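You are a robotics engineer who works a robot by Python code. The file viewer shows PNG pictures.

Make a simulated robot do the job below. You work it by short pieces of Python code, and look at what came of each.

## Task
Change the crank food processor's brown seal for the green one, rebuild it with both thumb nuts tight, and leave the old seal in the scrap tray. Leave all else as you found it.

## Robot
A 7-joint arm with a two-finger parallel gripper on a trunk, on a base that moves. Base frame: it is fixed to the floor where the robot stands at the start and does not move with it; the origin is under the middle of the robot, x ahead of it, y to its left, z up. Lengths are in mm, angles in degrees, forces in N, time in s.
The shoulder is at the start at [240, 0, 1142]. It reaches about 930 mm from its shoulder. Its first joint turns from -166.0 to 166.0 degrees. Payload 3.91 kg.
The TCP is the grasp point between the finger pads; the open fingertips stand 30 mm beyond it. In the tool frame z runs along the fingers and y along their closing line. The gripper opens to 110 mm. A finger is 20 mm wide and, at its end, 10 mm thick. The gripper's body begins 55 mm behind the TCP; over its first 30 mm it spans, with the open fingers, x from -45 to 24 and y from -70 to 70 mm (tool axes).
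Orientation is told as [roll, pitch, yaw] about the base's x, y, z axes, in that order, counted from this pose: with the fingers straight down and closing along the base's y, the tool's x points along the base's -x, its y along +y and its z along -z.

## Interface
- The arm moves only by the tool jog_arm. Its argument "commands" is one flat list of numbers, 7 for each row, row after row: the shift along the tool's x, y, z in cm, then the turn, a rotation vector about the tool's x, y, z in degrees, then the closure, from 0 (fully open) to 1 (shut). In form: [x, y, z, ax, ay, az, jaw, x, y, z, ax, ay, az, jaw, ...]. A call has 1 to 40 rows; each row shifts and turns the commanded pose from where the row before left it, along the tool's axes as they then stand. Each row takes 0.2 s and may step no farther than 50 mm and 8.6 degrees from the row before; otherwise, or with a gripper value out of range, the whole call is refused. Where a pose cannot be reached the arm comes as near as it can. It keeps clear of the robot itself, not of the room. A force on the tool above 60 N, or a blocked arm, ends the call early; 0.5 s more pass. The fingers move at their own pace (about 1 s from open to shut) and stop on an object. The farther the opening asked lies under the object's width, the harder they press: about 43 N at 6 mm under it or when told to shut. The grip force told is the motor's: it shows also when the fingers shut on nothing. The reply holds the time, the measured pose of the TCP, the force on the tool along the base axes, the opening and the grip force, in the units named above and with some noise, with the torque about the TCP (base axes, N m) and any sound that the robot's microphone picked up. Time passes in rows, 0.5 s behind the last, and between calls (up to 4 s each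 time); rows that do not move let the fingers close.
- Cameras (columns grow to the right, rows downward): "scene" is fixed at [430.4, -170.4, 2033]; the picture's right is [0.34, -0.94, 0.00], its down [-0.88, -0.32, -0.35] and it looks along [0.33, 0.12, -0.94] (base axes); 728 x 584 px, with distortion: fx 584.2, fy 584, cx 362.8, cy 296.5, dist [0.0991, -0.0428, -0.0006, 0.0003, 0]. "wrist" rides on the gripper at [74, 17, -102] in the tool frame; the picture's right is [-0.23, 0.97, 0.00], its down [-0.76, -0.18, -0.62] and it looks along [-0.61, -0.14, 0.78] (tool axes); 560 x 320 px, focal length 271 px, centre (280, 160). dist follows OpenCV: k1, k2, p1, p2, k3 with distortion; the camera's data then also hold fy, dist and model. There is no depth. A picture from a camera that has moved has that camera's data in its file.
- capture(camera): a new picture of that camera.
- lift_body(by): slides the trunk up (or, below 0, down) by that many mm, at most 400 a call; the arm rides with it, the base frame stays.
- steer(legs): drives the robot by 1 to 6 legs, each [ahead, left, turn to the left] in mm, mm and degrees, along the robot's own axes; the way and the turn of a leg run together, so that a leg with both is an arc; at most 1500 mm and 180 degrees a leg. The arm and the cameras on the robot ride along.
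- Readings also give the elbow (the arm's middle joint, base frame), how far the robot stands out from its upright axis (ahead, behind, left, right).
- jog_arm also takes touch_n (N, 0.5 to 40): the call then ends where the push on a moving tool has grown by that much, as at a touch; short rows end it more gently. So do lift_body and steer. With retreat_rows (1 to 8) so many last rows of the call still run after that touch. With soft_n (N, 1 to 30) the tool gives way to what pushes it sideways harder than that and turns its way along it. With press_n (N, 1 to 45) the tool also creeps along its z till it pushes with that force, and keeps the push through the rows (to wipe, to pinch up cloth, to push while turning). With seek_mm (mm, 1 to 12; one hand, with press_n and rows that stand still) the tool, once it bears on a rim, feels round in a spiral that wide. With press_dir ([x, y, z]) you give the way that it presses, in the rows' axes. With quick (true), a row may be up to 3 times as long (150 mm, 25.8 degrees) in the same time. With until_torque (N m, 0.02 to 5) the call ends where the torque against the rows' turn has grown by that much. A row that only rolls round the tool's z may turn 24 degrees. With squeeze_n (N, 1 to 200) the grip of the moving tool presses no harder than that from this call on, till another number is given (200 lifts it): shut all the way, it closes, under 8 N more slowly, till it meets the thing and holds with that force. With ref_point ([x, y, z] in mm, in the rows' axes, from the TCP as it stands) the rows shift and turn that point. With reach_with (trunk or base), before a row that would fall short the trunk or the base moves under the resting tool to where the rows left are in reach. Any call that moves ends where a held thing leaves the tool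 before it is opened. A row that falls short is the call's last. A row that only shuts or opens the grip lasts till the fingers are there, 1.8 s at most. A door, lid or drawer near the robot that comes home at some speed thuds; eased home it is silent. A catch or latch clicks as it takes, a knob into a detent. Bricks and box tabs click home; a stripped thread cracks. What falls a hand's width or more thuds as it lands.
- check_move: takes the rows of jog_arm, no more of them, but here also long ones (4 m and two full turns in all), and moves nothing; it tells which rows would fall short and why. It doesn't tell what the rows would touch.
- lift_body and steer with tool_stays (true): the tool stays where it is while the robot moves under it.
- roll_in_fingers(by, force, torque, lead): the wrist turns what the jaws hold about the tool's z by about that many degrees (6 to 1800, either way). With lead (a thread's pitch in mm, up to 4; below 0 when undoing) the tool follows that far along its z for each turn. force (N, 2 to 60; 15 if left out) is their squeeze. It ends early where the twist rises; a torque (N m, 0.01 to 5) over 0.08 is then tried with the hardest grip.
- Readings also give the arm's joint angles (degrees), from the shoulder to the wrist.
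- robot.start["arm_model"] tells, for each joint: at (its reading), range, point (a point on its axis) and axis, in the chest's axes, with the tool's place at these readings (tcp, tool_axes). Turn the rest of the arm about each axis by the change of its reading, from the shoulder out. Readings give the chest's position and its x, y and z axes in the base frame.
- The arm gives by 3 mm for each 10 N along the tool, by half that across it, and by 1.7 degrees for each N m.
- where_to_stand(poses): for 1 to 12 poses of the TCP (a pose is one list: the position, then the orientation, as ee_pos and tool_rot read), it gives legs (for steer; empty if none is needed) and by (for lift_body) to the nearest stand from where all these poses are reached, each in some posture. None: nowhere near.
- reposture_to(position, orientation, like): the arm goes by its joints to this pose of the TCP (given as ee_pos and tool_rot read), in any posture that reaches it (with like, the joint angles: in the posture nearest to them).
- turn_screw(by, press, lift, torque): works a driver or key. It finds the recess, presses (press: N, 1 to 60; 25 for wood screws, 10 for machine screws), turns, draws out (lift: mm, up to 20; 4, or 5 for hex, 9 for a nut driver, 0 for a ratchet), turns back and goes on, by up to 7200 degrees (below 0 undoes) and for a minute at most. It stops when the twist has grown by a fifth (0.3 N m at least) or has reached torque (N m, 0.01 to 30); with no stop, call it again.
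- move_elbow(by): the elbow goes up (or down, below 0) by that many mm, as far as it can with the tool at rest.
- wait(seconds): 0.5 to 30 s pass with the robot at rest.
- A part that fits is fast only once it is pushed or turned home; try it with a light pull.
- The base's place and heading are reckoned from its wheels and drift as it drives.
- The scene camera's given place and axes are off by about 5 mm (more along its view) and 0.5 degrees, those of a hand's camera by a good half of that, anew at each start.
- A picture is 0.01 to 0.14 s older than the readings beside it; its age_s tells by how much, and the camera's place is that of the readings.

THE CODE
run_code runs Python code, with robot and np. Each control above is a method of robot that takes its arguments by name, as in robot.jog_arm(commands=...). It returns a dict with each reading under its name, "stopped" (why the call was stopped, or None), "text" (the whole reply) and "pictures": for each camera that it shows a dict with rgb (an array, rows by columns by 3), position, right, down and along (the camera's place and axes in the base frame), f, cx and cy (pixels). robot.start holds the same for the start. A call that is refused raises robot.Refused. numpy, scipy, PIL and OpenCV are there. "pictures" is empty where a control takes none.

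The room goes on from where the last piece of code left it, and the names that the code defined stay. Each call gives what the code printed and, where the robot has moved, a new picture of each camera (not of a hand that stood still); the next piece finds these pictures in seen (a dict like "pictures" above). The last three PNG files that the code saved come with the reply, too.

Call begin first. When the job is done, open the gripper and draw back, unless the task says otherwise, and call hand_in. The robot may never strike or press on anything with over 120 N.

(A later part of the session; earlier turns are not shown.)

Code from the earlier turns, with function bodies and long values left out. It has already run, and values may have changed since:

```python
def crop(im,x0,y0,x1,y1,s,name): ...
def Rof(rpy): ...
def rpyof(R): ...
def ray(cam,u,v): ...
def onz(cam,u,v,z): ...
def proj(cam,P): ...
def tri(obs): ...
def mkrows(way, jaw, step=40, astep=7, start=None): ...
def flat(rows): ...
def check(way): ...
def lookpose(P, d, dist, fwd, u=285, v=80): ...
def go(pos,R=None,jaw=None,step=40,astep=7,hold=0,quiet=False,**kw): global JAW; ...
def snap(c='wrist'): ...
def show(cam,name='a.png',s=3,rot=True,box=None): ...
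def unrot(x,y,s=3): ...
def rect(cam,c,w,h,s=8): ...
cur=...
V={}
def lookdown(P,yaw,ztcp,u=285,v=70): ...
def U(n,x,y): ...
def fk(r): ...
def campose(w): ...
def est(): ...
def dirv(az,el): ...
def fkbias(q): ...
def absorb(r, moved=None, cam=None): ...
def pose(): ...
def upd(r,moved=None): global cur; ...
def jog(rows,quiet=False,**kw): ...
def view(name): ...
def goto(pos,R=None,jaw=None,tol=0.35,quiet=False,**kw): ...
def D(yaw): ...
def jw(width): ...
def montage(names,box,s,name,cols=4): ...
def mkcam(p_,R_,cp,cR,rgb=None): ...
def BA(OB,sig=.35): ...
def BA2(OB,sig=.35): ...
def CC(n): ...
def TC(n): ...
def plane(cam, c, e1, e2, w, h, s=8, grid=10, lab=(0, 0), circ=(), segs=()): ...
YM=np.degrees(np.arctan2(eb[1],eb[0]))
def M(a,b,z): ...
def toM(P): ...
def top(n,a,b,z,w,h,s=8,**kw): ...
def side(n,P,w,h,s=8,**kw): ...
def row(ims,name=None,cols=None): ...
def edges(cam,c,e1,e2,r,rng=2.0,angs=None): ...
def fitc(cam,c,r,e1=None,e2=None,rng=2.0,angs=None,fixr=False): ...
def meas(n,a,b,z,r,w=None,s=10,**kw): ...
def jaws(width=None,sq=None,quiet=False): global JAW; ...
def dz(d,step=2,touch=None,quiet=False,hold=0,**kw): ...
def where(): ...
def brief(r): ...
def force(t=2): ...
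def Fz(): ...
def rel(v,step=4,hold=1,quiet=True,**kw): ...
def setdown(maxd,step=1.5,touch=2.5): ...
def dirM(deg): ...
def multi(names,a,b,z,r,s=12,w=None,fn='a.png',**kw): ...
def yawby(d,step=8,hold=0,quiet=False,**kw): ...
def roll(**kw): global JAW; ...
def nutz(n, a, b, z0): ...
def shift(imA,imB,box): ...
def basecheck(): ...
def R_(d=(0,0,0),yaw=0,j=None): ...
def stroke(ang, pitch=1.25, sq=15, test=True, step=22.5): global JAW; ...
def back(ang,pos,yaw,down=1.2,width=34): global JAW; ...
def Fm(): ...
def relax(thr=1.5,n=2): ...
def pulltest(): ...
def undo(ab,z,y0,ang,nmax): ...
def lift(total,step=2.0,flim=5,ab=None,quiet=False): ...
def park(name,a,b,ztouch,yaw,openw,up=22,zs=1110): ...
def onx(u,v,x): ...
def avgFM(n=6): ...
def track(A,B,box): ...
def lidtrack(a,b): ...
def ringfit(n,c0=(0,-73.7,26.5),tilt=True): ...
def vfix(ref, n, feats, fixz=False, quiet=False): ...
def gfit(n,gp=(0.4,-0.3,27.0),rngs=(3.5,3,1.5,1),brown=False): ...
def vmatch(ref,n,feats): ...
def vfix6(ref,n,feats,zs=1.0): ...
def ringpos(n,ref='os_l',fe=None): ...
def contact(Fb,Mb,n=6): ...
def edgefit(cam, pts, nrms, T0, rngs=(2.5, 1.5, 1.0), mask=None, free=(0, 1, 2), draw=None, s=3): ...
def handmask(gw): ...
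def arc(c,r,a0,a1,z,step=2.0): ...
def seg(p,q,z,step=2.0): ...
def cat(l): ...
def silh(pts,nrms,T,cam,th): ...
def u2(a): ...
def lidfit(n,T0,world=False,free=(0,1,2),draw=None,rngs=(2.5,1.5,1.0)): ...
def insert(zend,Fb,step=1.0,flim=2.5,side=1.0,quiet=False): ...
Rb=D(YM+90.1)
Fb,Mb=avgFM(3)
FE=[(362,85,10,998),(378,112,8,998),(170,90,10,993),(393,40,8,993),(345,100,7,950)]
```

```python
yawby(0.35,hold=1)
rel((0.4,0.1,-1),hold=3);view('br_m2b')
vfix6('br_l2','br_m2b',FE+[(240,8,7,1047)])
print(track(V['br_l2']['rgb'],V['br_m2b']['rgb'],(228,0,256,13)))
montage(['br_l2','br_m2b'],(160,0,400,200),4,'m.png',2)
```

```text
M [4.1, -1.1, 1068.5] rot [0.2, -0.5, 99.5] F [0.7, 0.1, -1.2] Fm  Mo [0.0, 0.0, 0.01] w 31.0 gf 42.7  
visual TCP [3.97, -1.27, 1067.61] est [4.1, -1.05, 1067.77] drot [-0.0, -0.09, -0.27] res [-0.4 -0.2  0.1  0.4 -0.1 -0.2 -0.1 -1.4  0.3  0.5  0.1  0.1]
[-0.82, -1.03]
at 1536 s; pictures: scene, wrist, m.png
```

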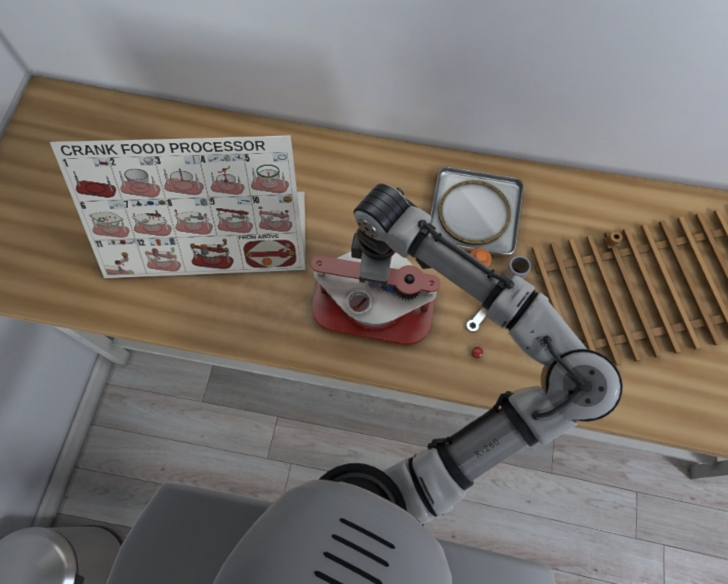

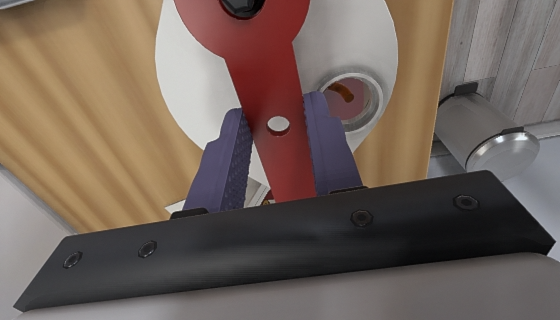

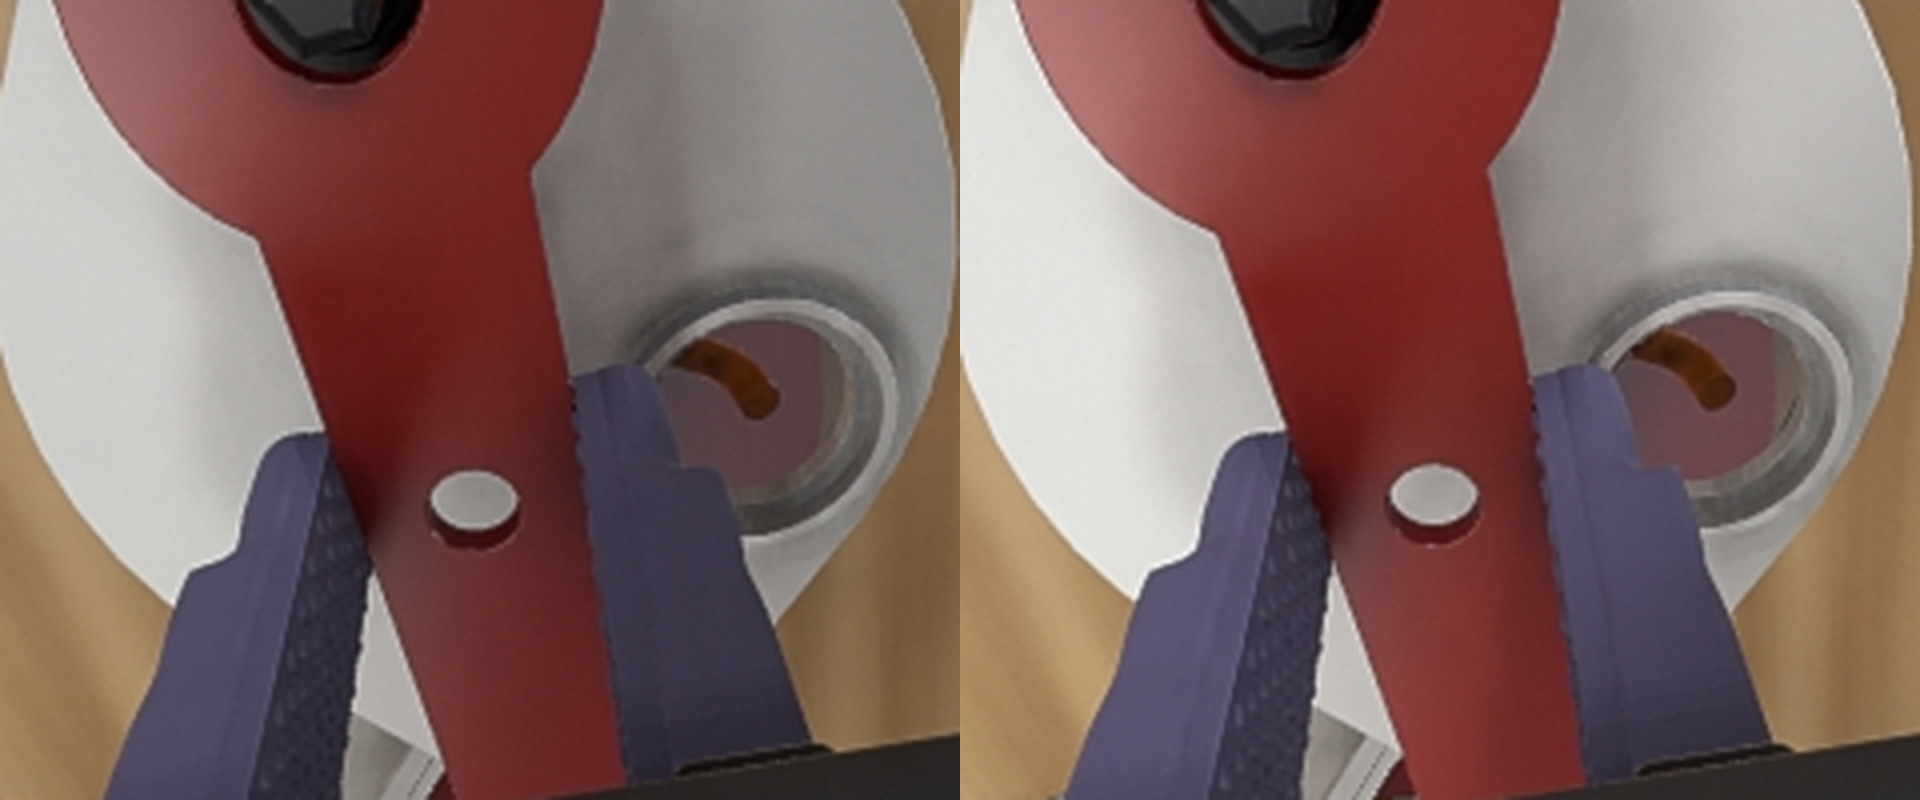

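```python
def brtilt(n):
    # scale of the boss in the picture relative to first hold
    A=V['br_m2b']['rgb'];B=V[n]['rgb']
    try: return track(A,B,(176,2,205,40)),track(A,B,(290,2,315,50))
    except Exception as e: return None
Fb,Mb=avgFM(3)
for zt in [1064,1061.5,1059,1057,1055]:
    ok=insert(zt+0.4,Fb,step=1.2,flim=0.8,side=1.0);view('br_t');print('tilt',brtilt('br_t'))
    if not ok: break
montage(['br_m2b','br_t'],(160,0,400,200),4,'m.png',2)
```

```text
[3.7, -1.1, 1067.0] [0.2, -0.5, 99.5] dF [0.1, -0.2, 0.1] M [-0.05, 0.02, 0.04]  
   [3.8, -1.2, 1065.8] [0.2, -0.5, 99.5] dF [0.2, -0.0, -0.3] M [0.01, 0.0, 0.0]  
   [3.7, -1.1, 1064.9] [0.2, -0.5, 99.5] dF [0.2, -0.2, -0.1] M [-0.03, 0.01, 0.0]  
   [3.7, -1.0, 1063.7] [0.2, -0.5, 99.5] dF [0.0, -0.1, -0.1] M [-0.03, 0.0, -0.01]  
tilt ([-0.05, -0.02], [-0.01, 0.08])
   [4.1, -0.9, 1062.4] [0.2, -0.5, 99.5] dF [-0.3, -0.1, 0.2] M [0.01, 0.0, 0.0]  
   [4.4, -0.9, 1061.3] [0.2, -0.5, 99.5] dF [-0.1, -0.2, -0.1] M [-0.01, 0.01, -0.04]  
tilt ([-0.03, 0.03], [0.01, 0.04])
   [4.6, -0.7, 1060.1] [0.2, -0.5, 99.5] dF [-0.1, -0.3, -0.4] M [0.02, -0.04, -0.05]  
   [4.0, -0.7, 1059.1] [0.2, -0.5, 99.5] dF [-0.1, 0.1, 0.0] M [0.05, 0.01, -0.02]  
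tilt ([-0.04, 0.03], [-0.04, 0.11])
   [4.0, -0.7, 1058.0] [0.3, -0.6, 99.4] dF [0.3, 0.8, 1.3] M [0.15, 0.01, -0.1]  
tilt ([-0.07, -0.02], [0.03, -0.08])
at 1547 s; pictures: scene, wrist, m.png
```

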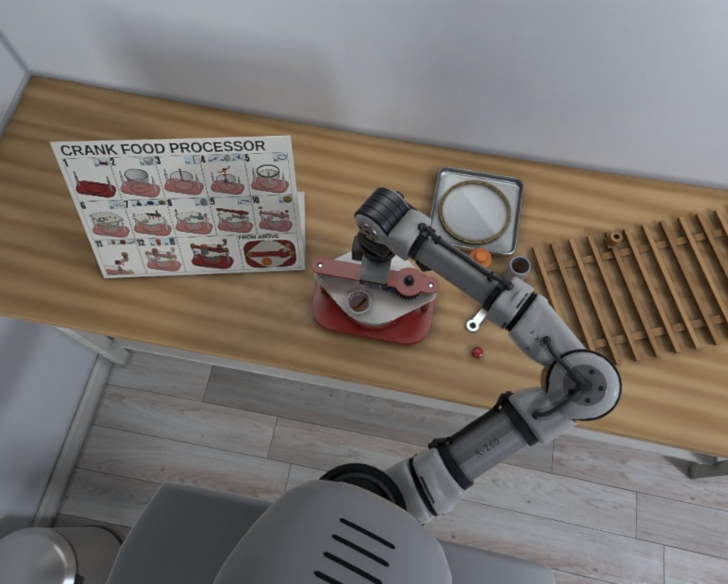

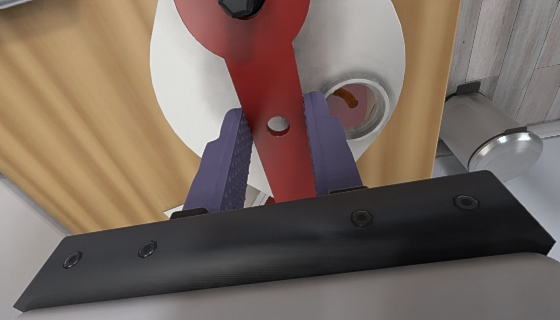

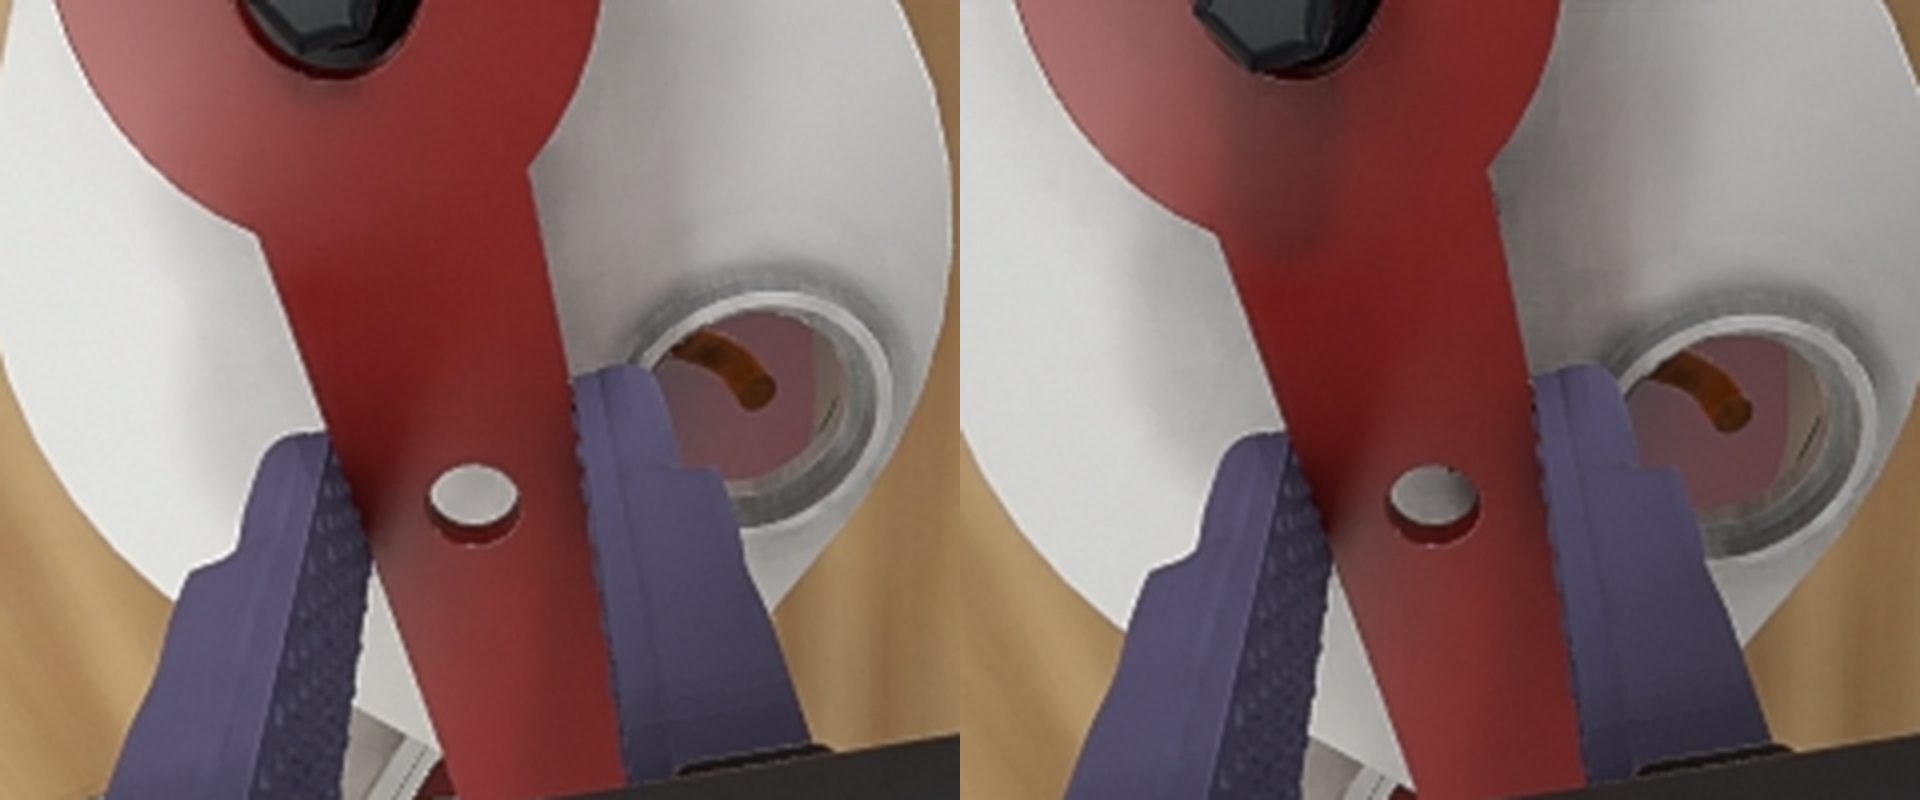

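```python
rel((0,0.6,0),hold=4)
f,m_=avgFM(3);print(np.round(f-Fb,2),np.round(m_-Mb,3))
for zt in [1056.5,1055,1052]:
    ok=insert(zt+0.4,Fb,step=0.8 if zt>1054 else 1.5,flim=0.9,side=1.0);view('br_t');print('tilt',brtilt('br_t'))
    if not ok: break
montage(['br_m2b','br_t'],(160,0,400,200),4,'m.png',2)
```

```text
[ 0.3  0.4 -0.1] [ 0. -0. -0.]
   [4.2, -0.3, 1057.2] [0.3, -0.4, 99.6] dF [-0.6, 0.3, -0.1] M [0.0, 0.0, 0.0]  
   [4.3, -0.1, 1056.2] [0.3, -0.4, 99.6] dF [-0.2, -0.2, 0.1] M [0.03, -0.02, 0.01]  
tilt ([-0.04, -0.04], [-0.04, 0.18])
   [4.2, -0.1, 1055.3] [0.3, -0.4, 99.5] dF [-0.3, 0.8, 0.1] M [0.01, 0.01, -0.05]  
tilt ([-0.05, -0.04], [0.01, 0.17])
   [4.3, -0.0, 1053.6] [0.3, -0.4, 99.6] dF [-0.2, -0.1, 0.0] M [-0.01, 0.0, -0.03]  
   [4.2, -0.0, 1052.1] [0.3, -0.5, 99.4] dF [-0.6, 1.3, 0.2] M [0.08, -0.01, -0.12]  
tilt ([-0.02, 0.04], [-0.03, 0.25])
at 1555 s; pictures: scene, wrist, m.png
```

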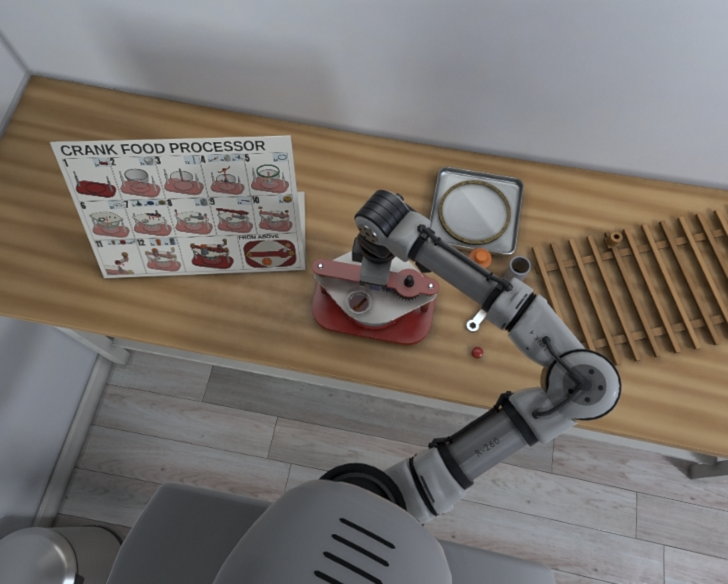

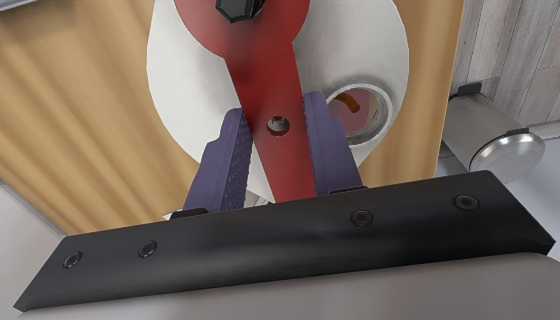

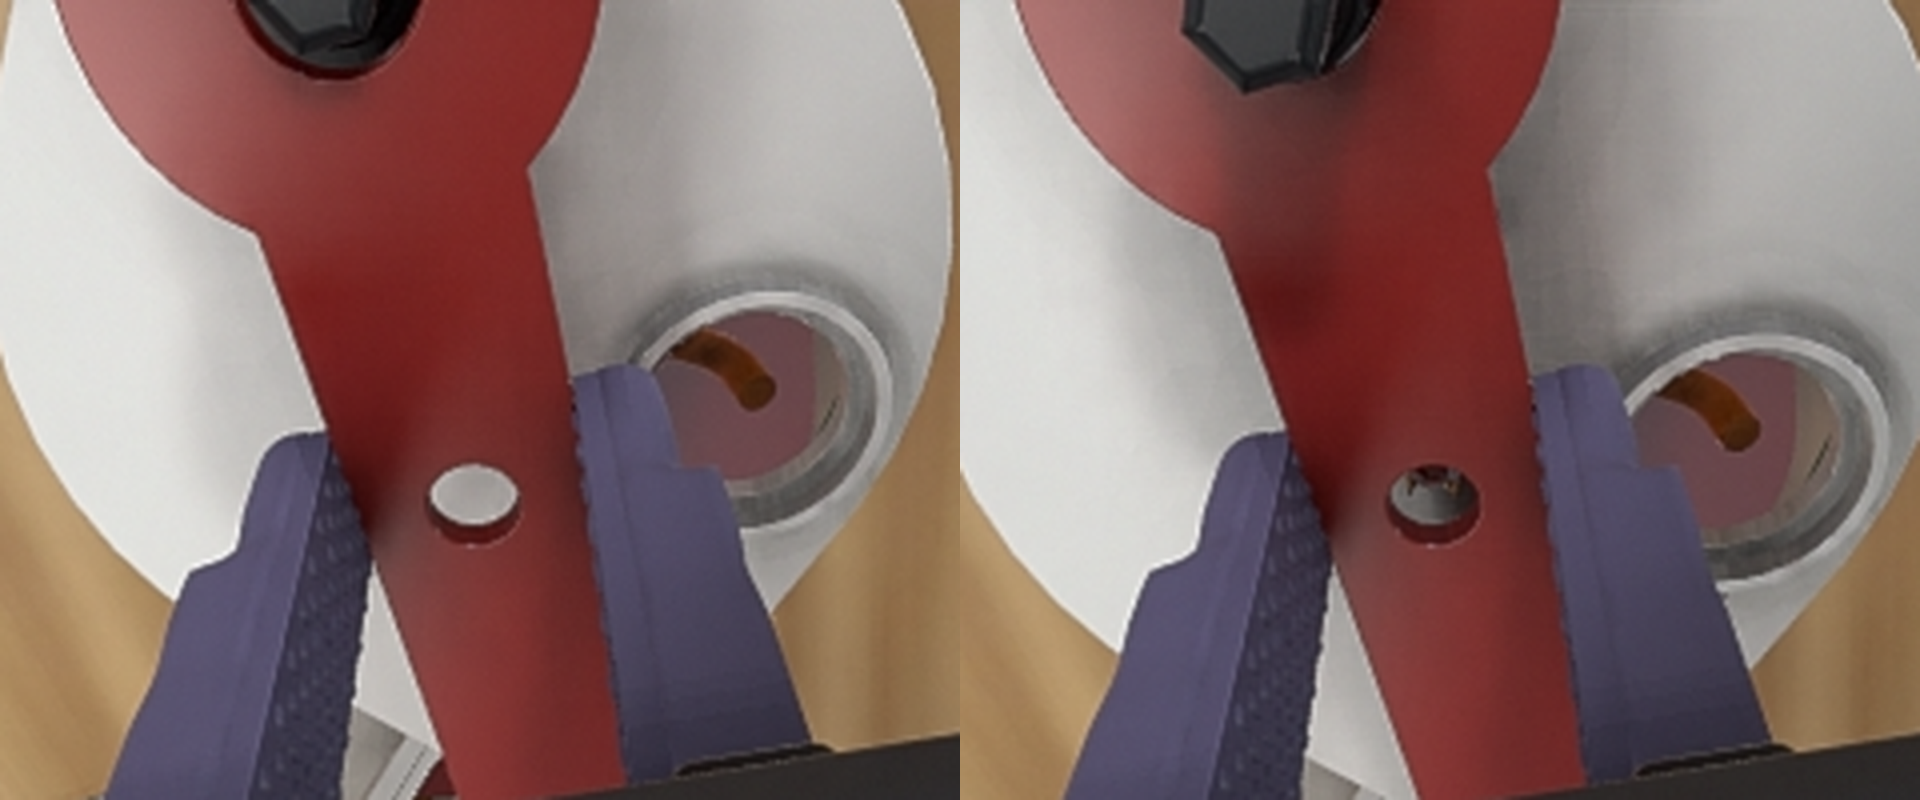

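```python
yawby(-0.15,hold=1)
rel((0,0.25,0),hold=4)
ok=insert(1046,Fb,step=2,flim=1.5,side=1.0);view('br_t');print('tilt',brtilt('br_t'))
if ok: ok=insert(1034.5,Fb,step=1.0,flim=2.5,side=1.0);view('br_t');print('tilt',brtilt('br_t'))
contact(Fb,Mb,3)
montage(['br_g','br_t'],(160,0,400,200),4,'m.png',2)
```

```text
M [4.0, -0.1, 1051.7] rot [0.3, -0.4, 99.4] F [1.7, -1.5, 0.1] Fm  Mo [0.05, -0.04, -0.12] w 31.0 gf 43.4  
   [3.8, 0.1, 1049.6] [0.3, -0.4, 99.5] dF [0.1, 0.8, 0.1] M [0.02, -0.02, -0.06]  
   [3.9, -0.0, 1047.9] [0.3, -0.4, 99.5] dF [0.0, 1.0, 0.4] M [0.05, -0.02, -0.1]  
   [4.1, 0.1, 1045.7] [0.3, -0.4, 99.5] dF [-0.8, 0.7, -0.1] M [0.01, -0.03, -0.07]  
tilt ([-0.01, 0.02], [0.17, -0.3])
   [4.3, 0.3, 1044.8] [0.3, -0.4, 99.6] dF [-0.1, -0.0, -0.0] M [0.03, 0.01, -0.02]  
   [4.2, 0.2, 1043.9] [0.3, -0.4, 99.5] dF [-0.5, 1.0, 0.5] M [0.03, -0.02, -0.06]  
   [4.1, 0.2, 1043.0] [0.3, -0.4, 99.6] dF [-0.2, 0.5, 0.3] M [0.03, 0.01, -0.04]  
   [4.1, 0.2, 1042.0] [0.3, -0.4, 99.6] dF [0.0, 0.0, -0.2] M [0.06, -0.02, -0.02]  
   [4.2, 0.2, 1041.1] [0.3, -0.4, 99.6] dF [0.0, -0.4, -0.0] M [0.02, -0.01, 0.0]  
   [4.3, 0.2, 1040.2] [0.3, -0.4, 99.6] dF [-0.1, -0.1, -0.1] M [-0.01, -0.01, -0.04]  
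   [4.3, 0.4, 1039.2] [0.3, -0.4, 99.6] dF [-0.3, -0.1, 0.1] M [0.02, 0.03, -0.04]  
   [4.2, 0.2, 1038.1] [0.3, -0.3, 99.6] dF [-0.1, 0.1, 0.9] M [-0.09, 0.01, -0.03]  
   [4.1, 0.1, 1037.3] [0.3, -0.3, 99.6] dF [0.1, -0.2, 0.7] M [-0.07, -0.01, -0.02]  
   [4.0, 0.1, 1036.6] [0.2, -0.2, 99.5] dF [-0.7, 0.1, 2.6] M [-0.2, -0.08, 0.02]  
tilt ([-0.2, 0.06], [5.53, -12.36])
dF [0.2, 0.67, 2.56] dM [-160.0, -57.0, -23.0] contact at [69.2, 11.8]
at 1573 s; pictures: scene, wrist, m.png
```

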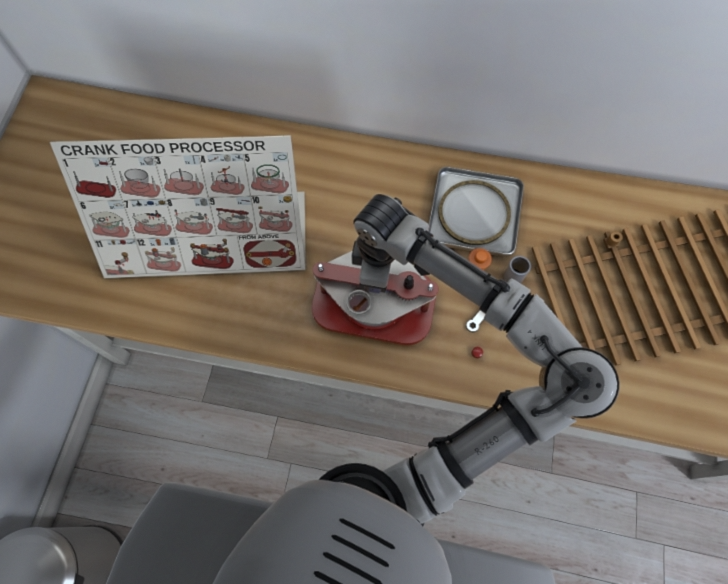

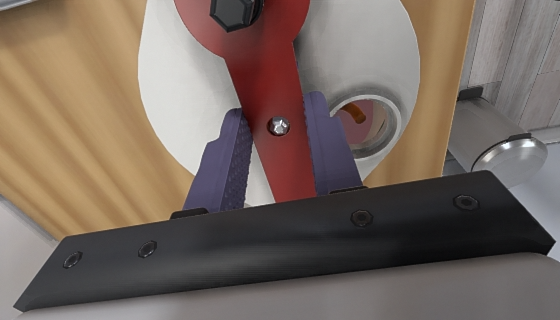

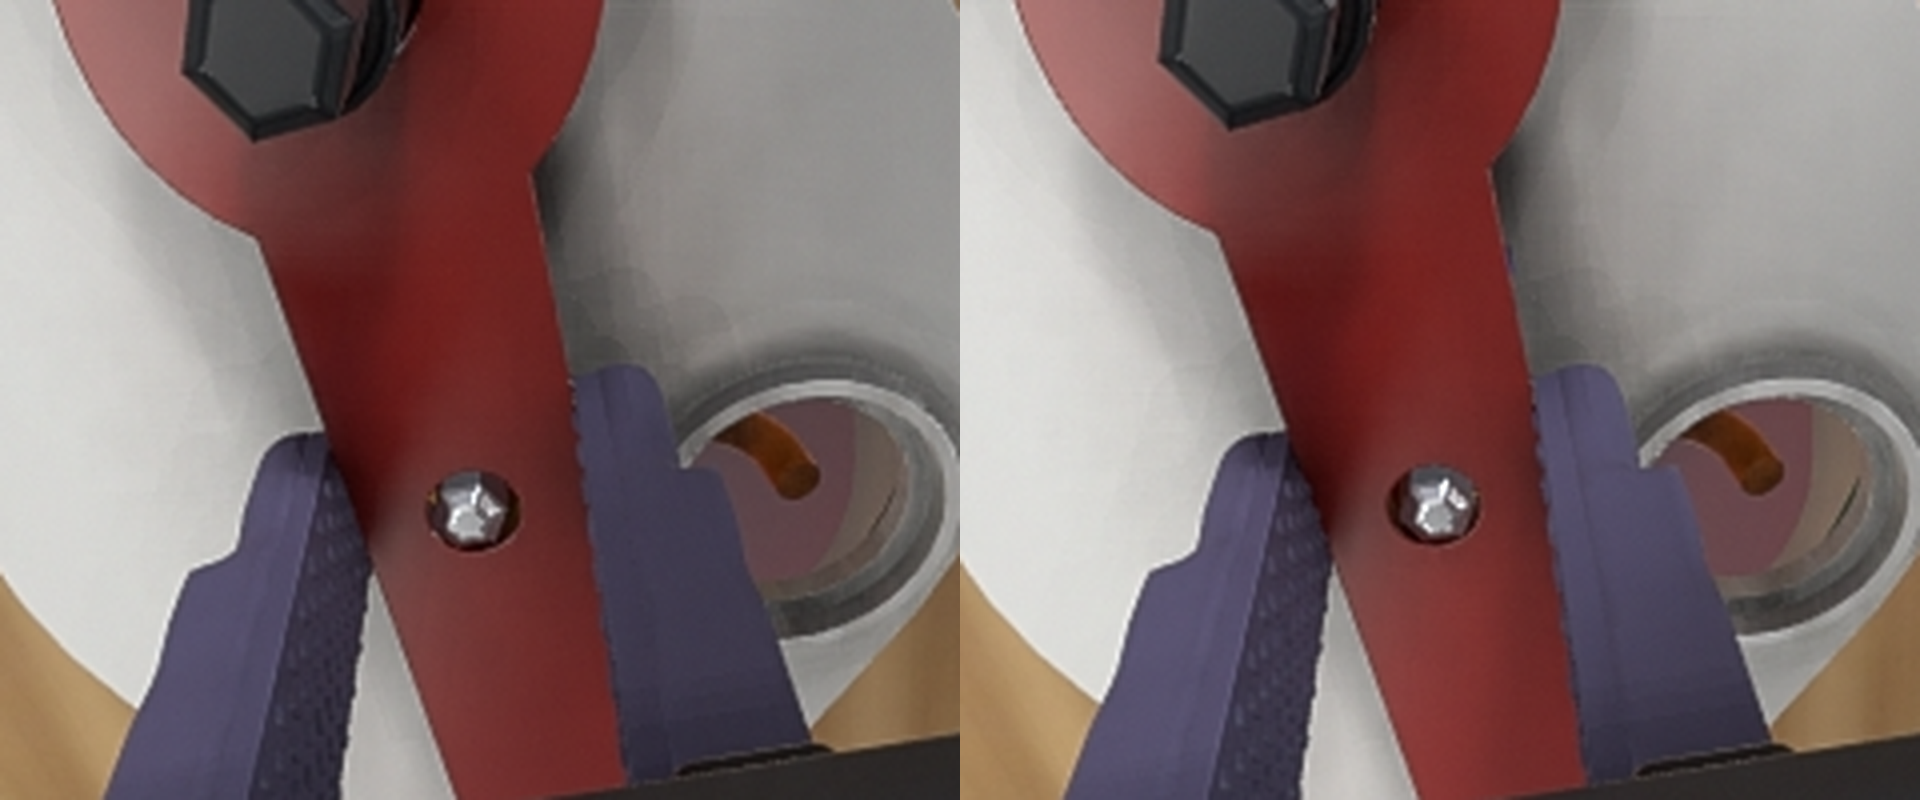

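```python
dz(0.5,hold=2)
yawby(-0.15,hold=1)
rel((0,-0.3,-0.4),hold=4);print(np.round(Fm()-Fb,1))
jaws(44)
dz(20,step=5,hold=1);view('br_rel')
dz(30,step=10,quiet=True)
for n in ['br1','br0']:
    goto(V[n]['p'],V[n]['R'],jaw=jw(60.4),step=20,quiet=True);view(n+'b')
go(M(0,0,1095),Rb,quiet=True)
goto(V['br2']['p']+[0,0,15],V['br2']['R'],quiet=True)
goto(V['br2']['p'],V['br2']['R'],quiet=True);view('br2b')
montage(['br0','br1','br2','br0b','br1b','br2b'],(200,0,360,180),4,'m.png',3)
for n in [k for k in V if k.startswith('nL') or k.startswith('nR')]: print(n,np.round(toM(V[n]['p']),1),V[n]['rot'],V[n]['gw'])
```

```text
M [3.9, -0.0, 1037.3] rot [0.2, -0.2, 99.5] F [-0.1, 1.3, 1.0] Fm [0.84, 0.49, 1.38] Mo [-0.15, -0.05, -0.02] w 31.0 gf 42.7  
M [3.7, -0.4, 1037.4] rot [0.1, -0.3, 99.4] F [2.9, 1.3, 1.5] Fm  Mo [-0.28, -0.08, -0.03] w 31.0 gf 42.5  
[2.1 1.6 3.5]
M [3.6, -0.2, 1037.4] rot [0.2, -0.3, 99.4] F [0.2, -0.1, 0.3] Fm [0.17, 0.12, 0.22] Mo [0.02, -0.01, -0.01] w 44.1 gf 0.0  
M [3.5, -0.3, 1056.6] rot [0.2, -0.3, 99.4] F [-0.2, 0.1, 0.4] Fm  Mo [-0.03, 0.01, 0.02] w 44.1 gf 0.1  
nL1 [-105.2    0.2 1065.9] [-0.1 -0.1 84.4] 40.0
nL0 [-105.    -0.1 1065.8] [ -0.2   0.1 174. ] 40.0
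nL2 [-105.2    0.  1065.7] [-0.2  0.1 -5.7] 40.0
nL_g [-104.3   -0.2 1045.6] [ 0.4 -0.2 -6.1] 26.2
nL_t [-103.8   -0.3 1045.9] [ 0.1 -0.2 54.1] 26.2
nL_a [-104.6   -0.3 1046. ] [ 0.2 -0.1 54.1] 36.2
nL_b [-104.9    0.  1047.8] [   0.    -0.3 -125.8] 41.4
nL_c [-104.8   -0.8 1048.7] [  0.2  -0.1 174.6] 26.6
nL_d [-104.7   -0.8 1048.7] [  0.2  -0.2 174.6] 26.6
nL_e [-104.4    0.5 1055.1] [  0.1   0.1 174.4] 26.9
nL_f [-104.7   -0.4 1119.8] [  0.1   0.2 174.4] 26.4
nL_h [300.1  54.9 927.8] [-0.1 -0.1  9.6] 26.4
nR0 [ 105.    -0.1 1085.2] [  0.    0.  144.1] 38.4
nR1 [ 104.9    0.3 1085. ] [ 0.3  0.  84.2] 38.4
nR2 [ 104.9    0.3 1084.9] [ 0.   0.1 24.1] 38.4
nR_g [ 105.     0.1 1045.6] [-0.1  0.1 53.7] 26.0
nR_e [ 105.2   -0.3 1054.1] [ -0.1   0.2 144.3] 26.9
nR_h [300.4  11.8 926. ] [0.  0.  9.2] 26.5
at 1591 s; pictures: scene, wrist, m.png
```

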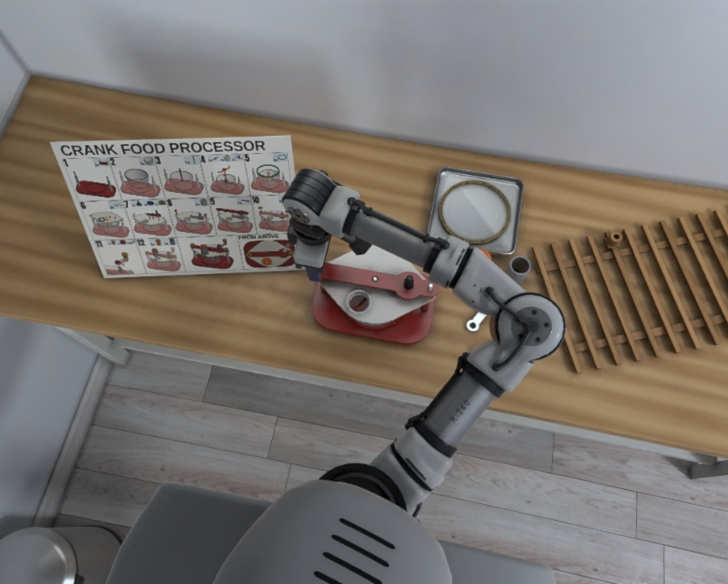

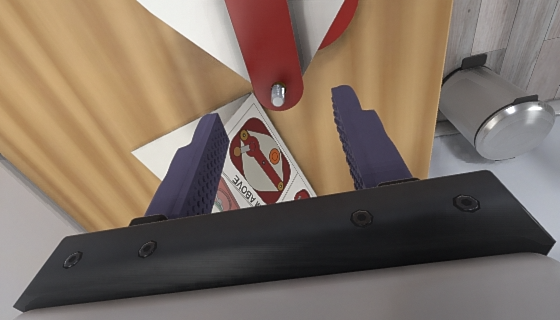

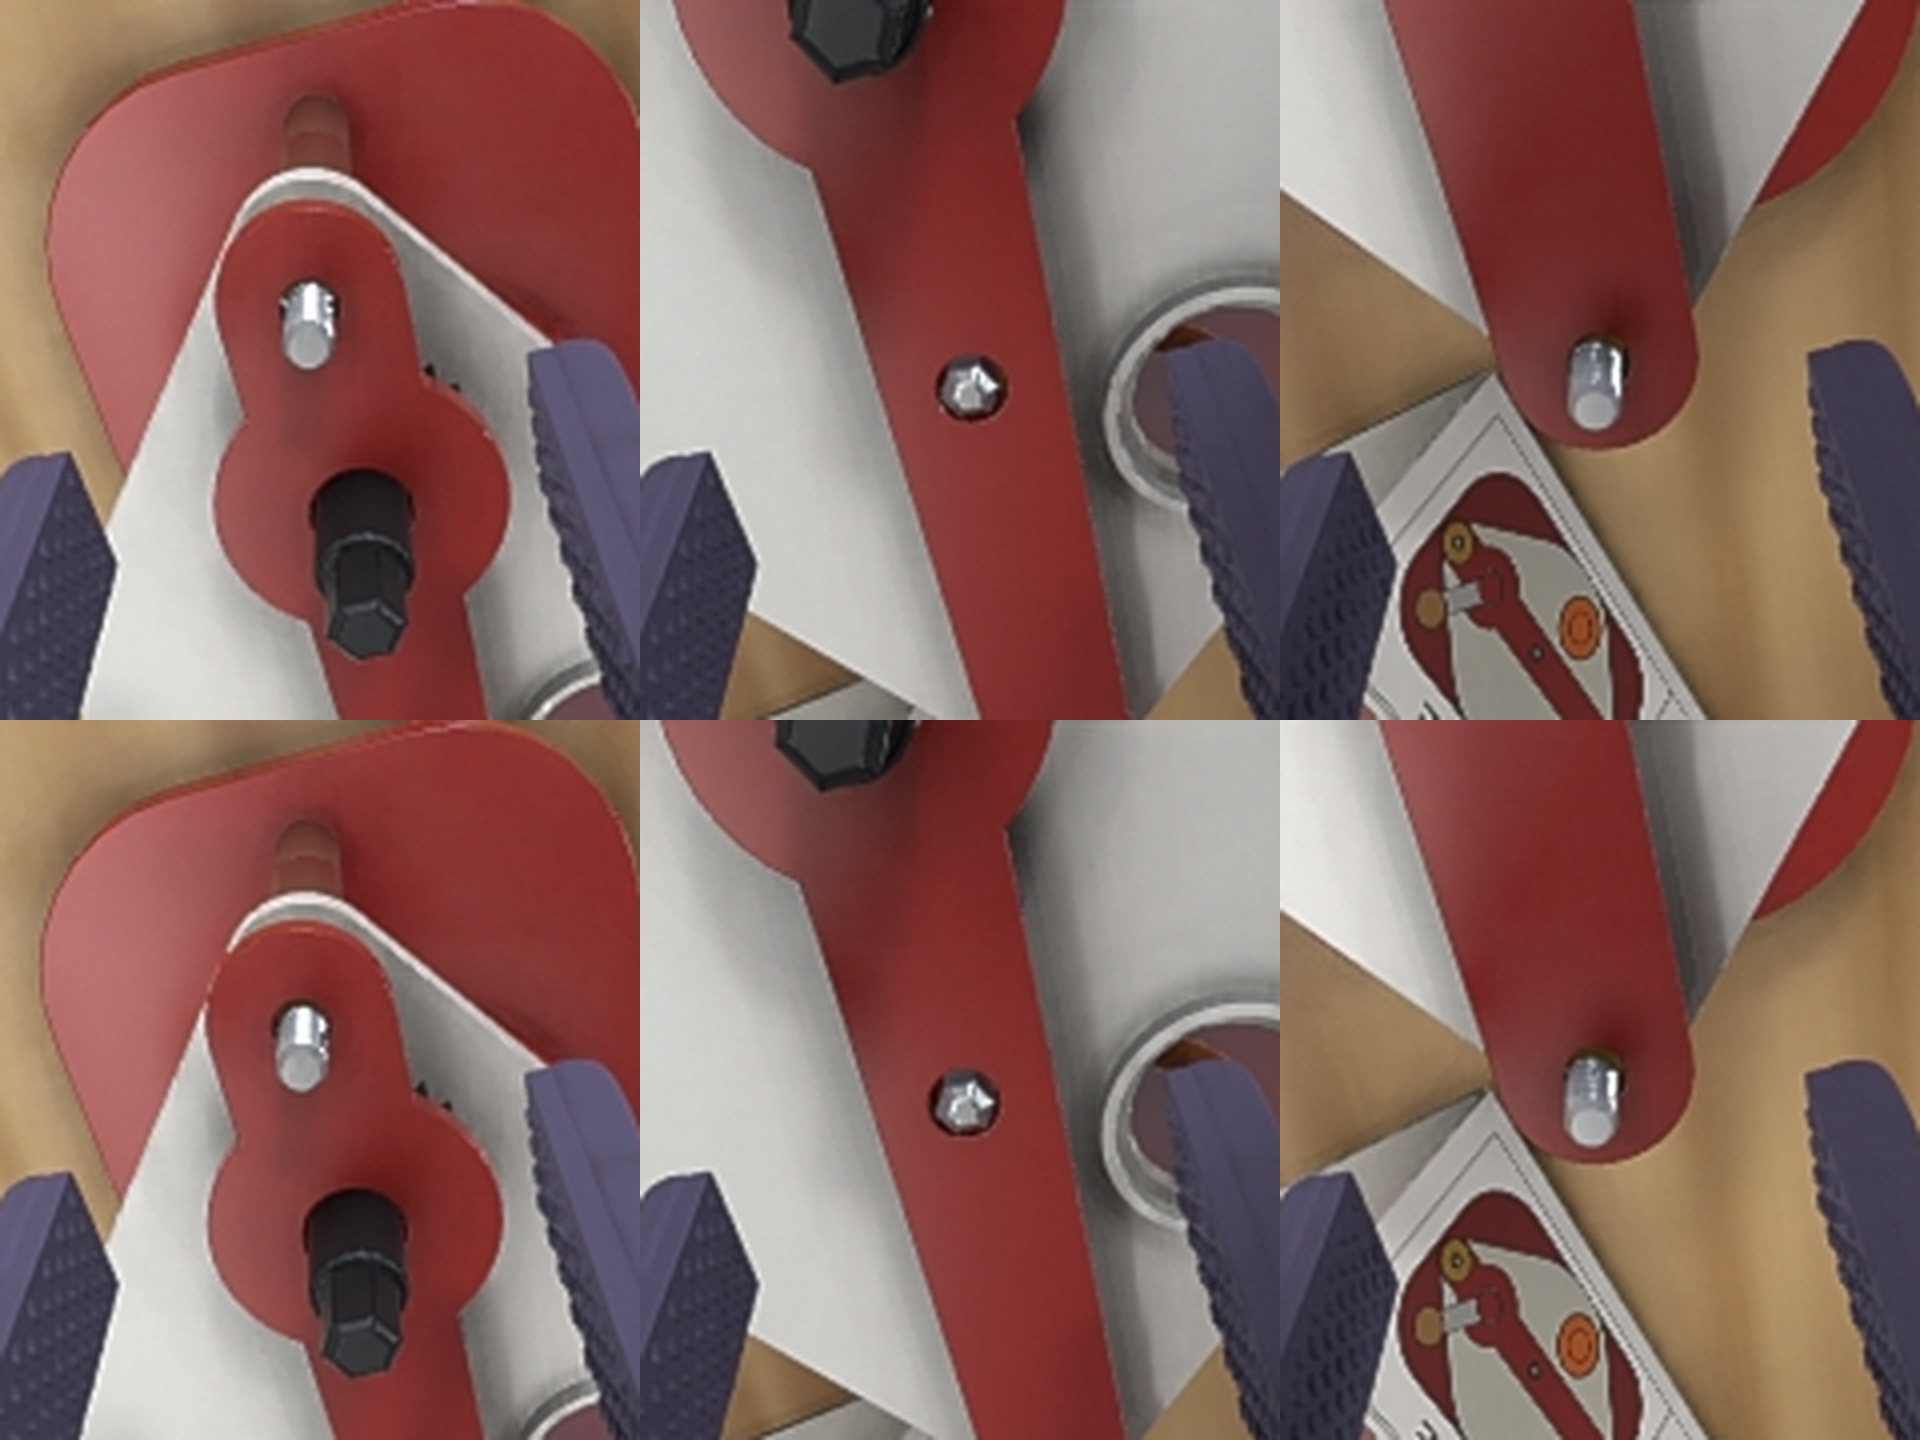

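```python
go(M(-105,0,1120),D(YM+90),jaw=jw(38),quiet=True)
go(M(100,20,1120),D(YM+45),quiet=True)
go(M(301,54.5,1120),D(YM),quiet=True)
goto(M(301,54.5,960),D(YM),quiet=True)
goto(M(301,54.5,934.5),D(YM+0.3),step=8);view('nutL_a')
m,I=meas('nutL_a',301,54.5,894,13.3,s=12)
m2,I2=meas('pk_nutL',301,54.5,894,13.3,s=12)
row([I,I2],'m.png')
montage(['pk_nutL','nutL_a','nL_h','nL_f','nL_e','nL_g'],(220,50,340,170),5,'m2.png',3)
```

```text
M [300.8, 54.5, 934.5] rot [0.0, 0.2, 9.9] F [0.0, -0.4, 0.0] Fm  Mo [-0.02, 0.0, -0.03] w 37.8 gf 0.1  
nutL_a centre [300.61, 54.72, 894.0] r 13.52 res 0.17
pk_nutL centre [301.17, 54.64, 894.0] r 13.41 res 0.18
at 1602 s; pictures: scene, wrist, m.png, m2.png
```

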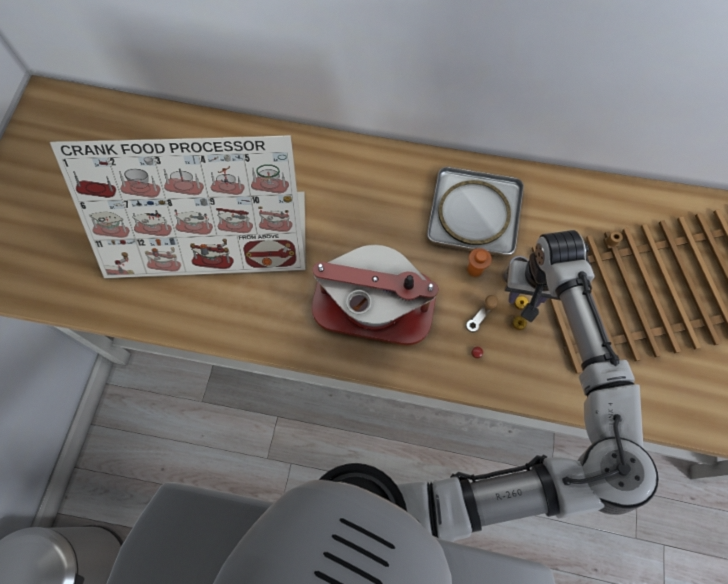

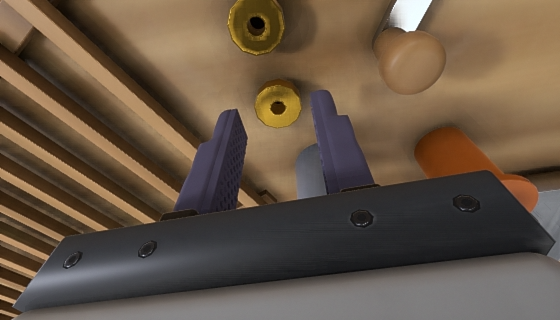

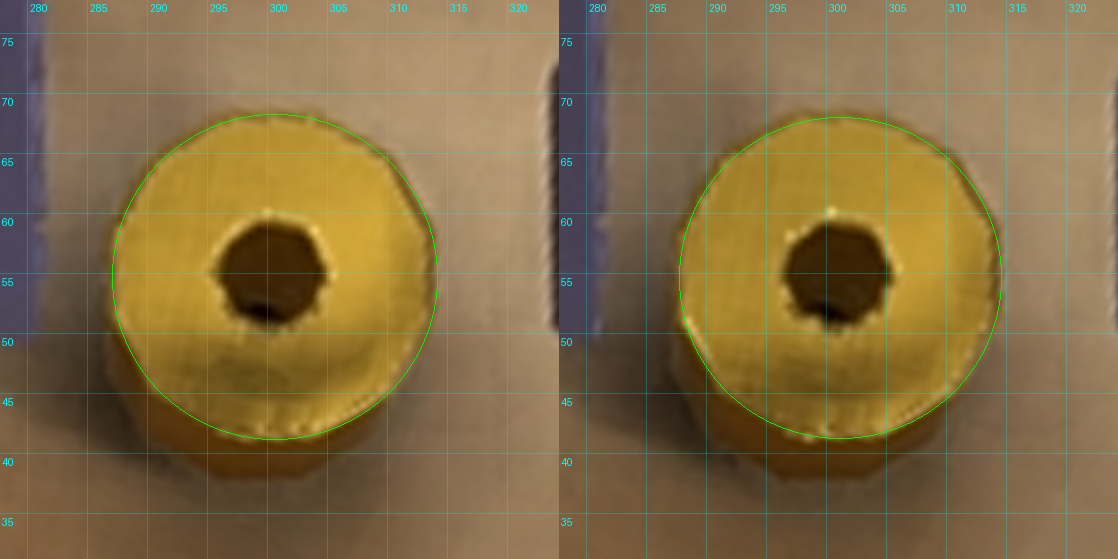

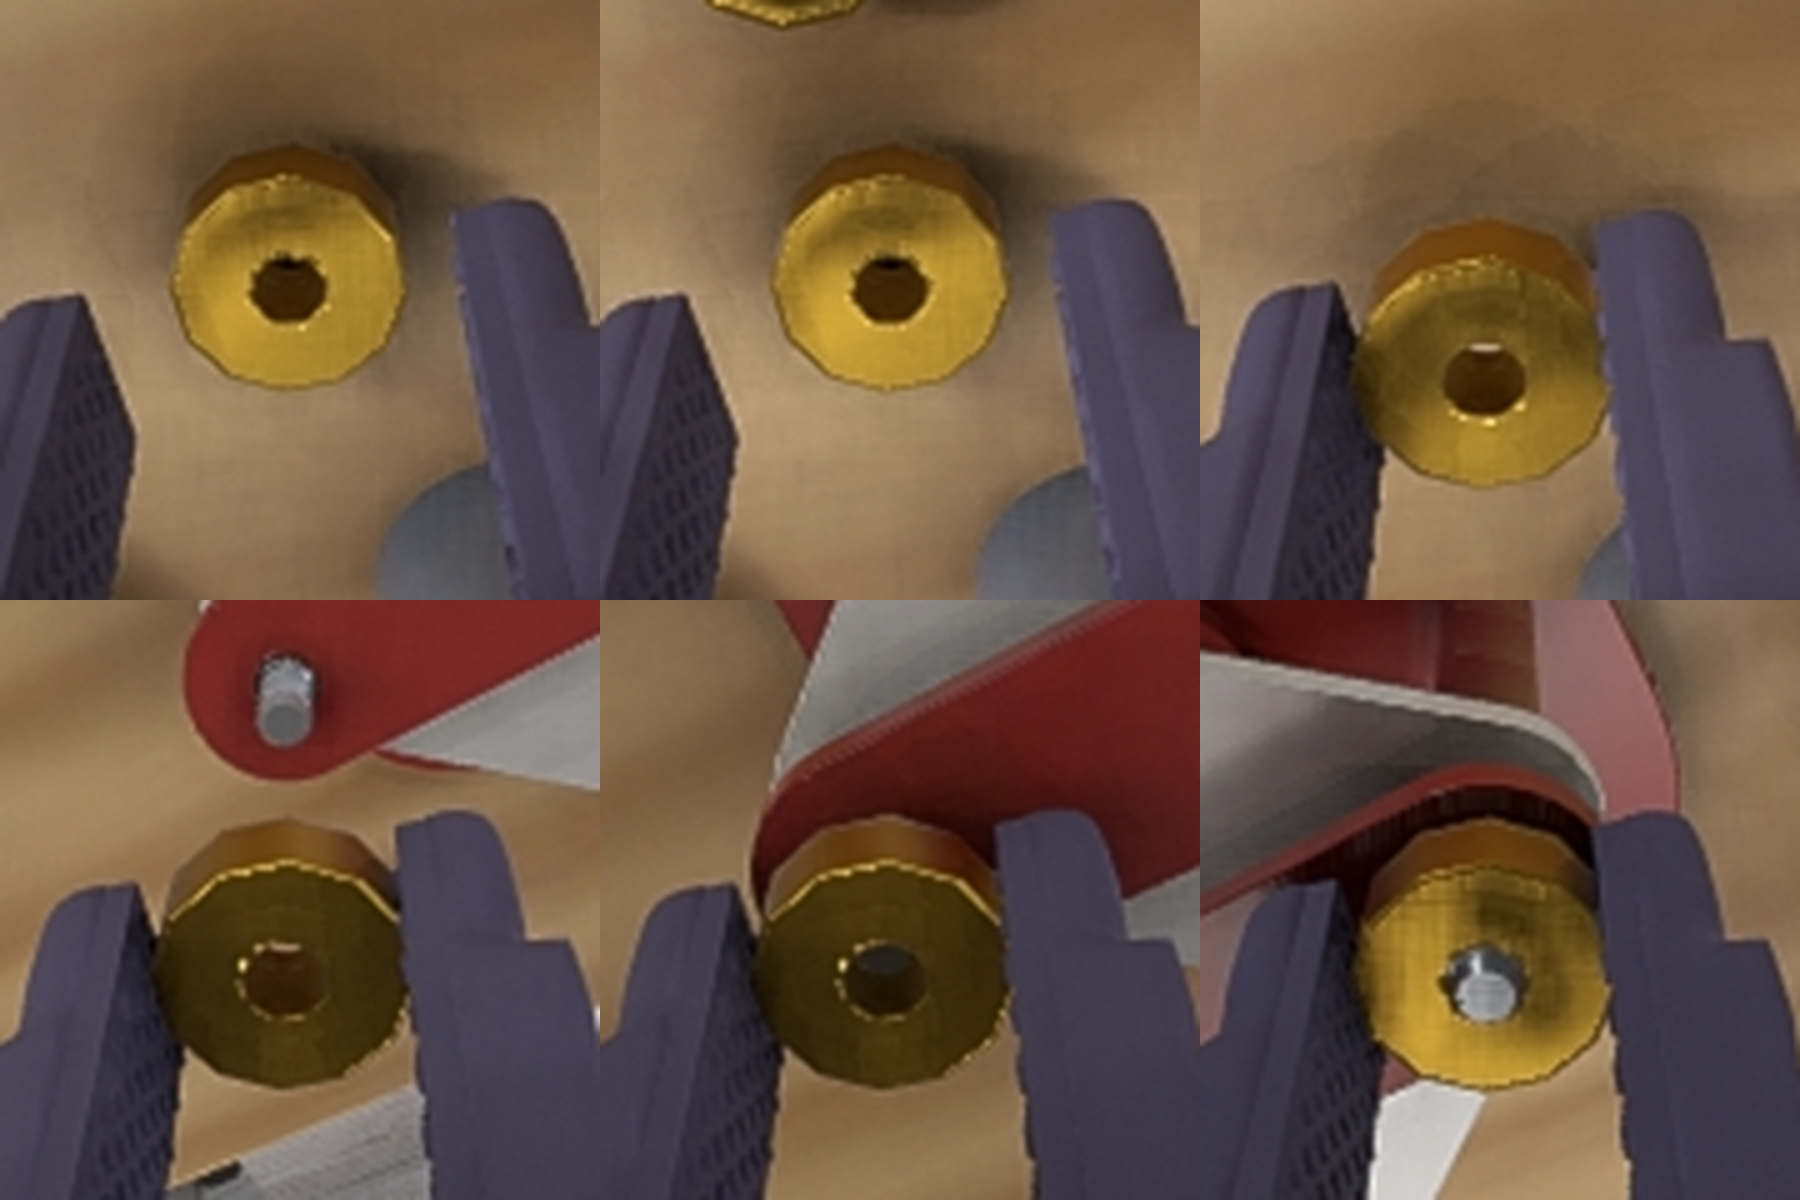

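```python
goto(M(300.8,54.7,920),D(YM+0.3),step=8,quiet=True)
goto(M(300.8,54.7,913.2),D(YM+0.3),step=3)
jaws(sq=20)
dz(15,step=4,hold=2);view('nutL_l')
go(M(301,54.5,1125),D(YM),quiet=True)
go(M(100,20,1125),D(YM+80),quiet=True)
go(M(-104.7,-0.3,1125),D(YM+165),quiet=True)
goto(M(-104.7,-0.3,1119.8),D(YM+165),step=5);view('nutL_f')
goto(M(-104.7,-0.2,1075),D(YM+165),step=10,quiet=True)
goto(M(-104.7,-0.2,1066),D(YM+165),step=3);view('nutL_h')
montage(['nL_h','nL_f','nL0','nutL_l','nutL_f','nutL_h'],(220,50,340,170),5,'m2.png',3)
print(cur['joint angles'])
```

```text
M [300.9, 54.7, 913.2] rot [0.0, 0.0, 9.7] F [0.1, -0.7, -0.3] Fm  Mo [0.01, 0.01, -0.03] w 37.8 gf 0.0  
M [301.0, 54.6, 913.2] rot [0.0, 0.0, 9.7] F [0.6, 0.8, 0.9] Fm [-0.19, 0.28, -0.01] Mo [0.01, -0.02, 0.01] w 26.3 gf 16.8  
M [301.3, 55.1, 928.4] rot [0.0, 0.0, 9.7] F [-0.1, 0.3, 0.4] Fm [-0.22, 0.21, -0.76] Mo [0.02, -0.02, 0.01] w 26.3 gf 16.4  
M [-104.8, -0.4, 1119.7] rot [0.1, -0.1, 174.2] F [-0.5, 0.6, -2.3] Fm  Mo [-0.01, -0.03, 0.01] w 26.3 gf 16.6  
M [-104.7, -0.1, 1065.8] rot [-0.4, 0.0, 174.2] F [0.1, -0.2, -1.1] Fm  Mo [-0.05, 0.02, -0.01] w 26.3 gf 16.8  
[36.7, 100.8, -77.7, 111.4, 104.6, -97.0, -88.5]
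at 1626 s; pictures: scene, wrist, m2.png
```

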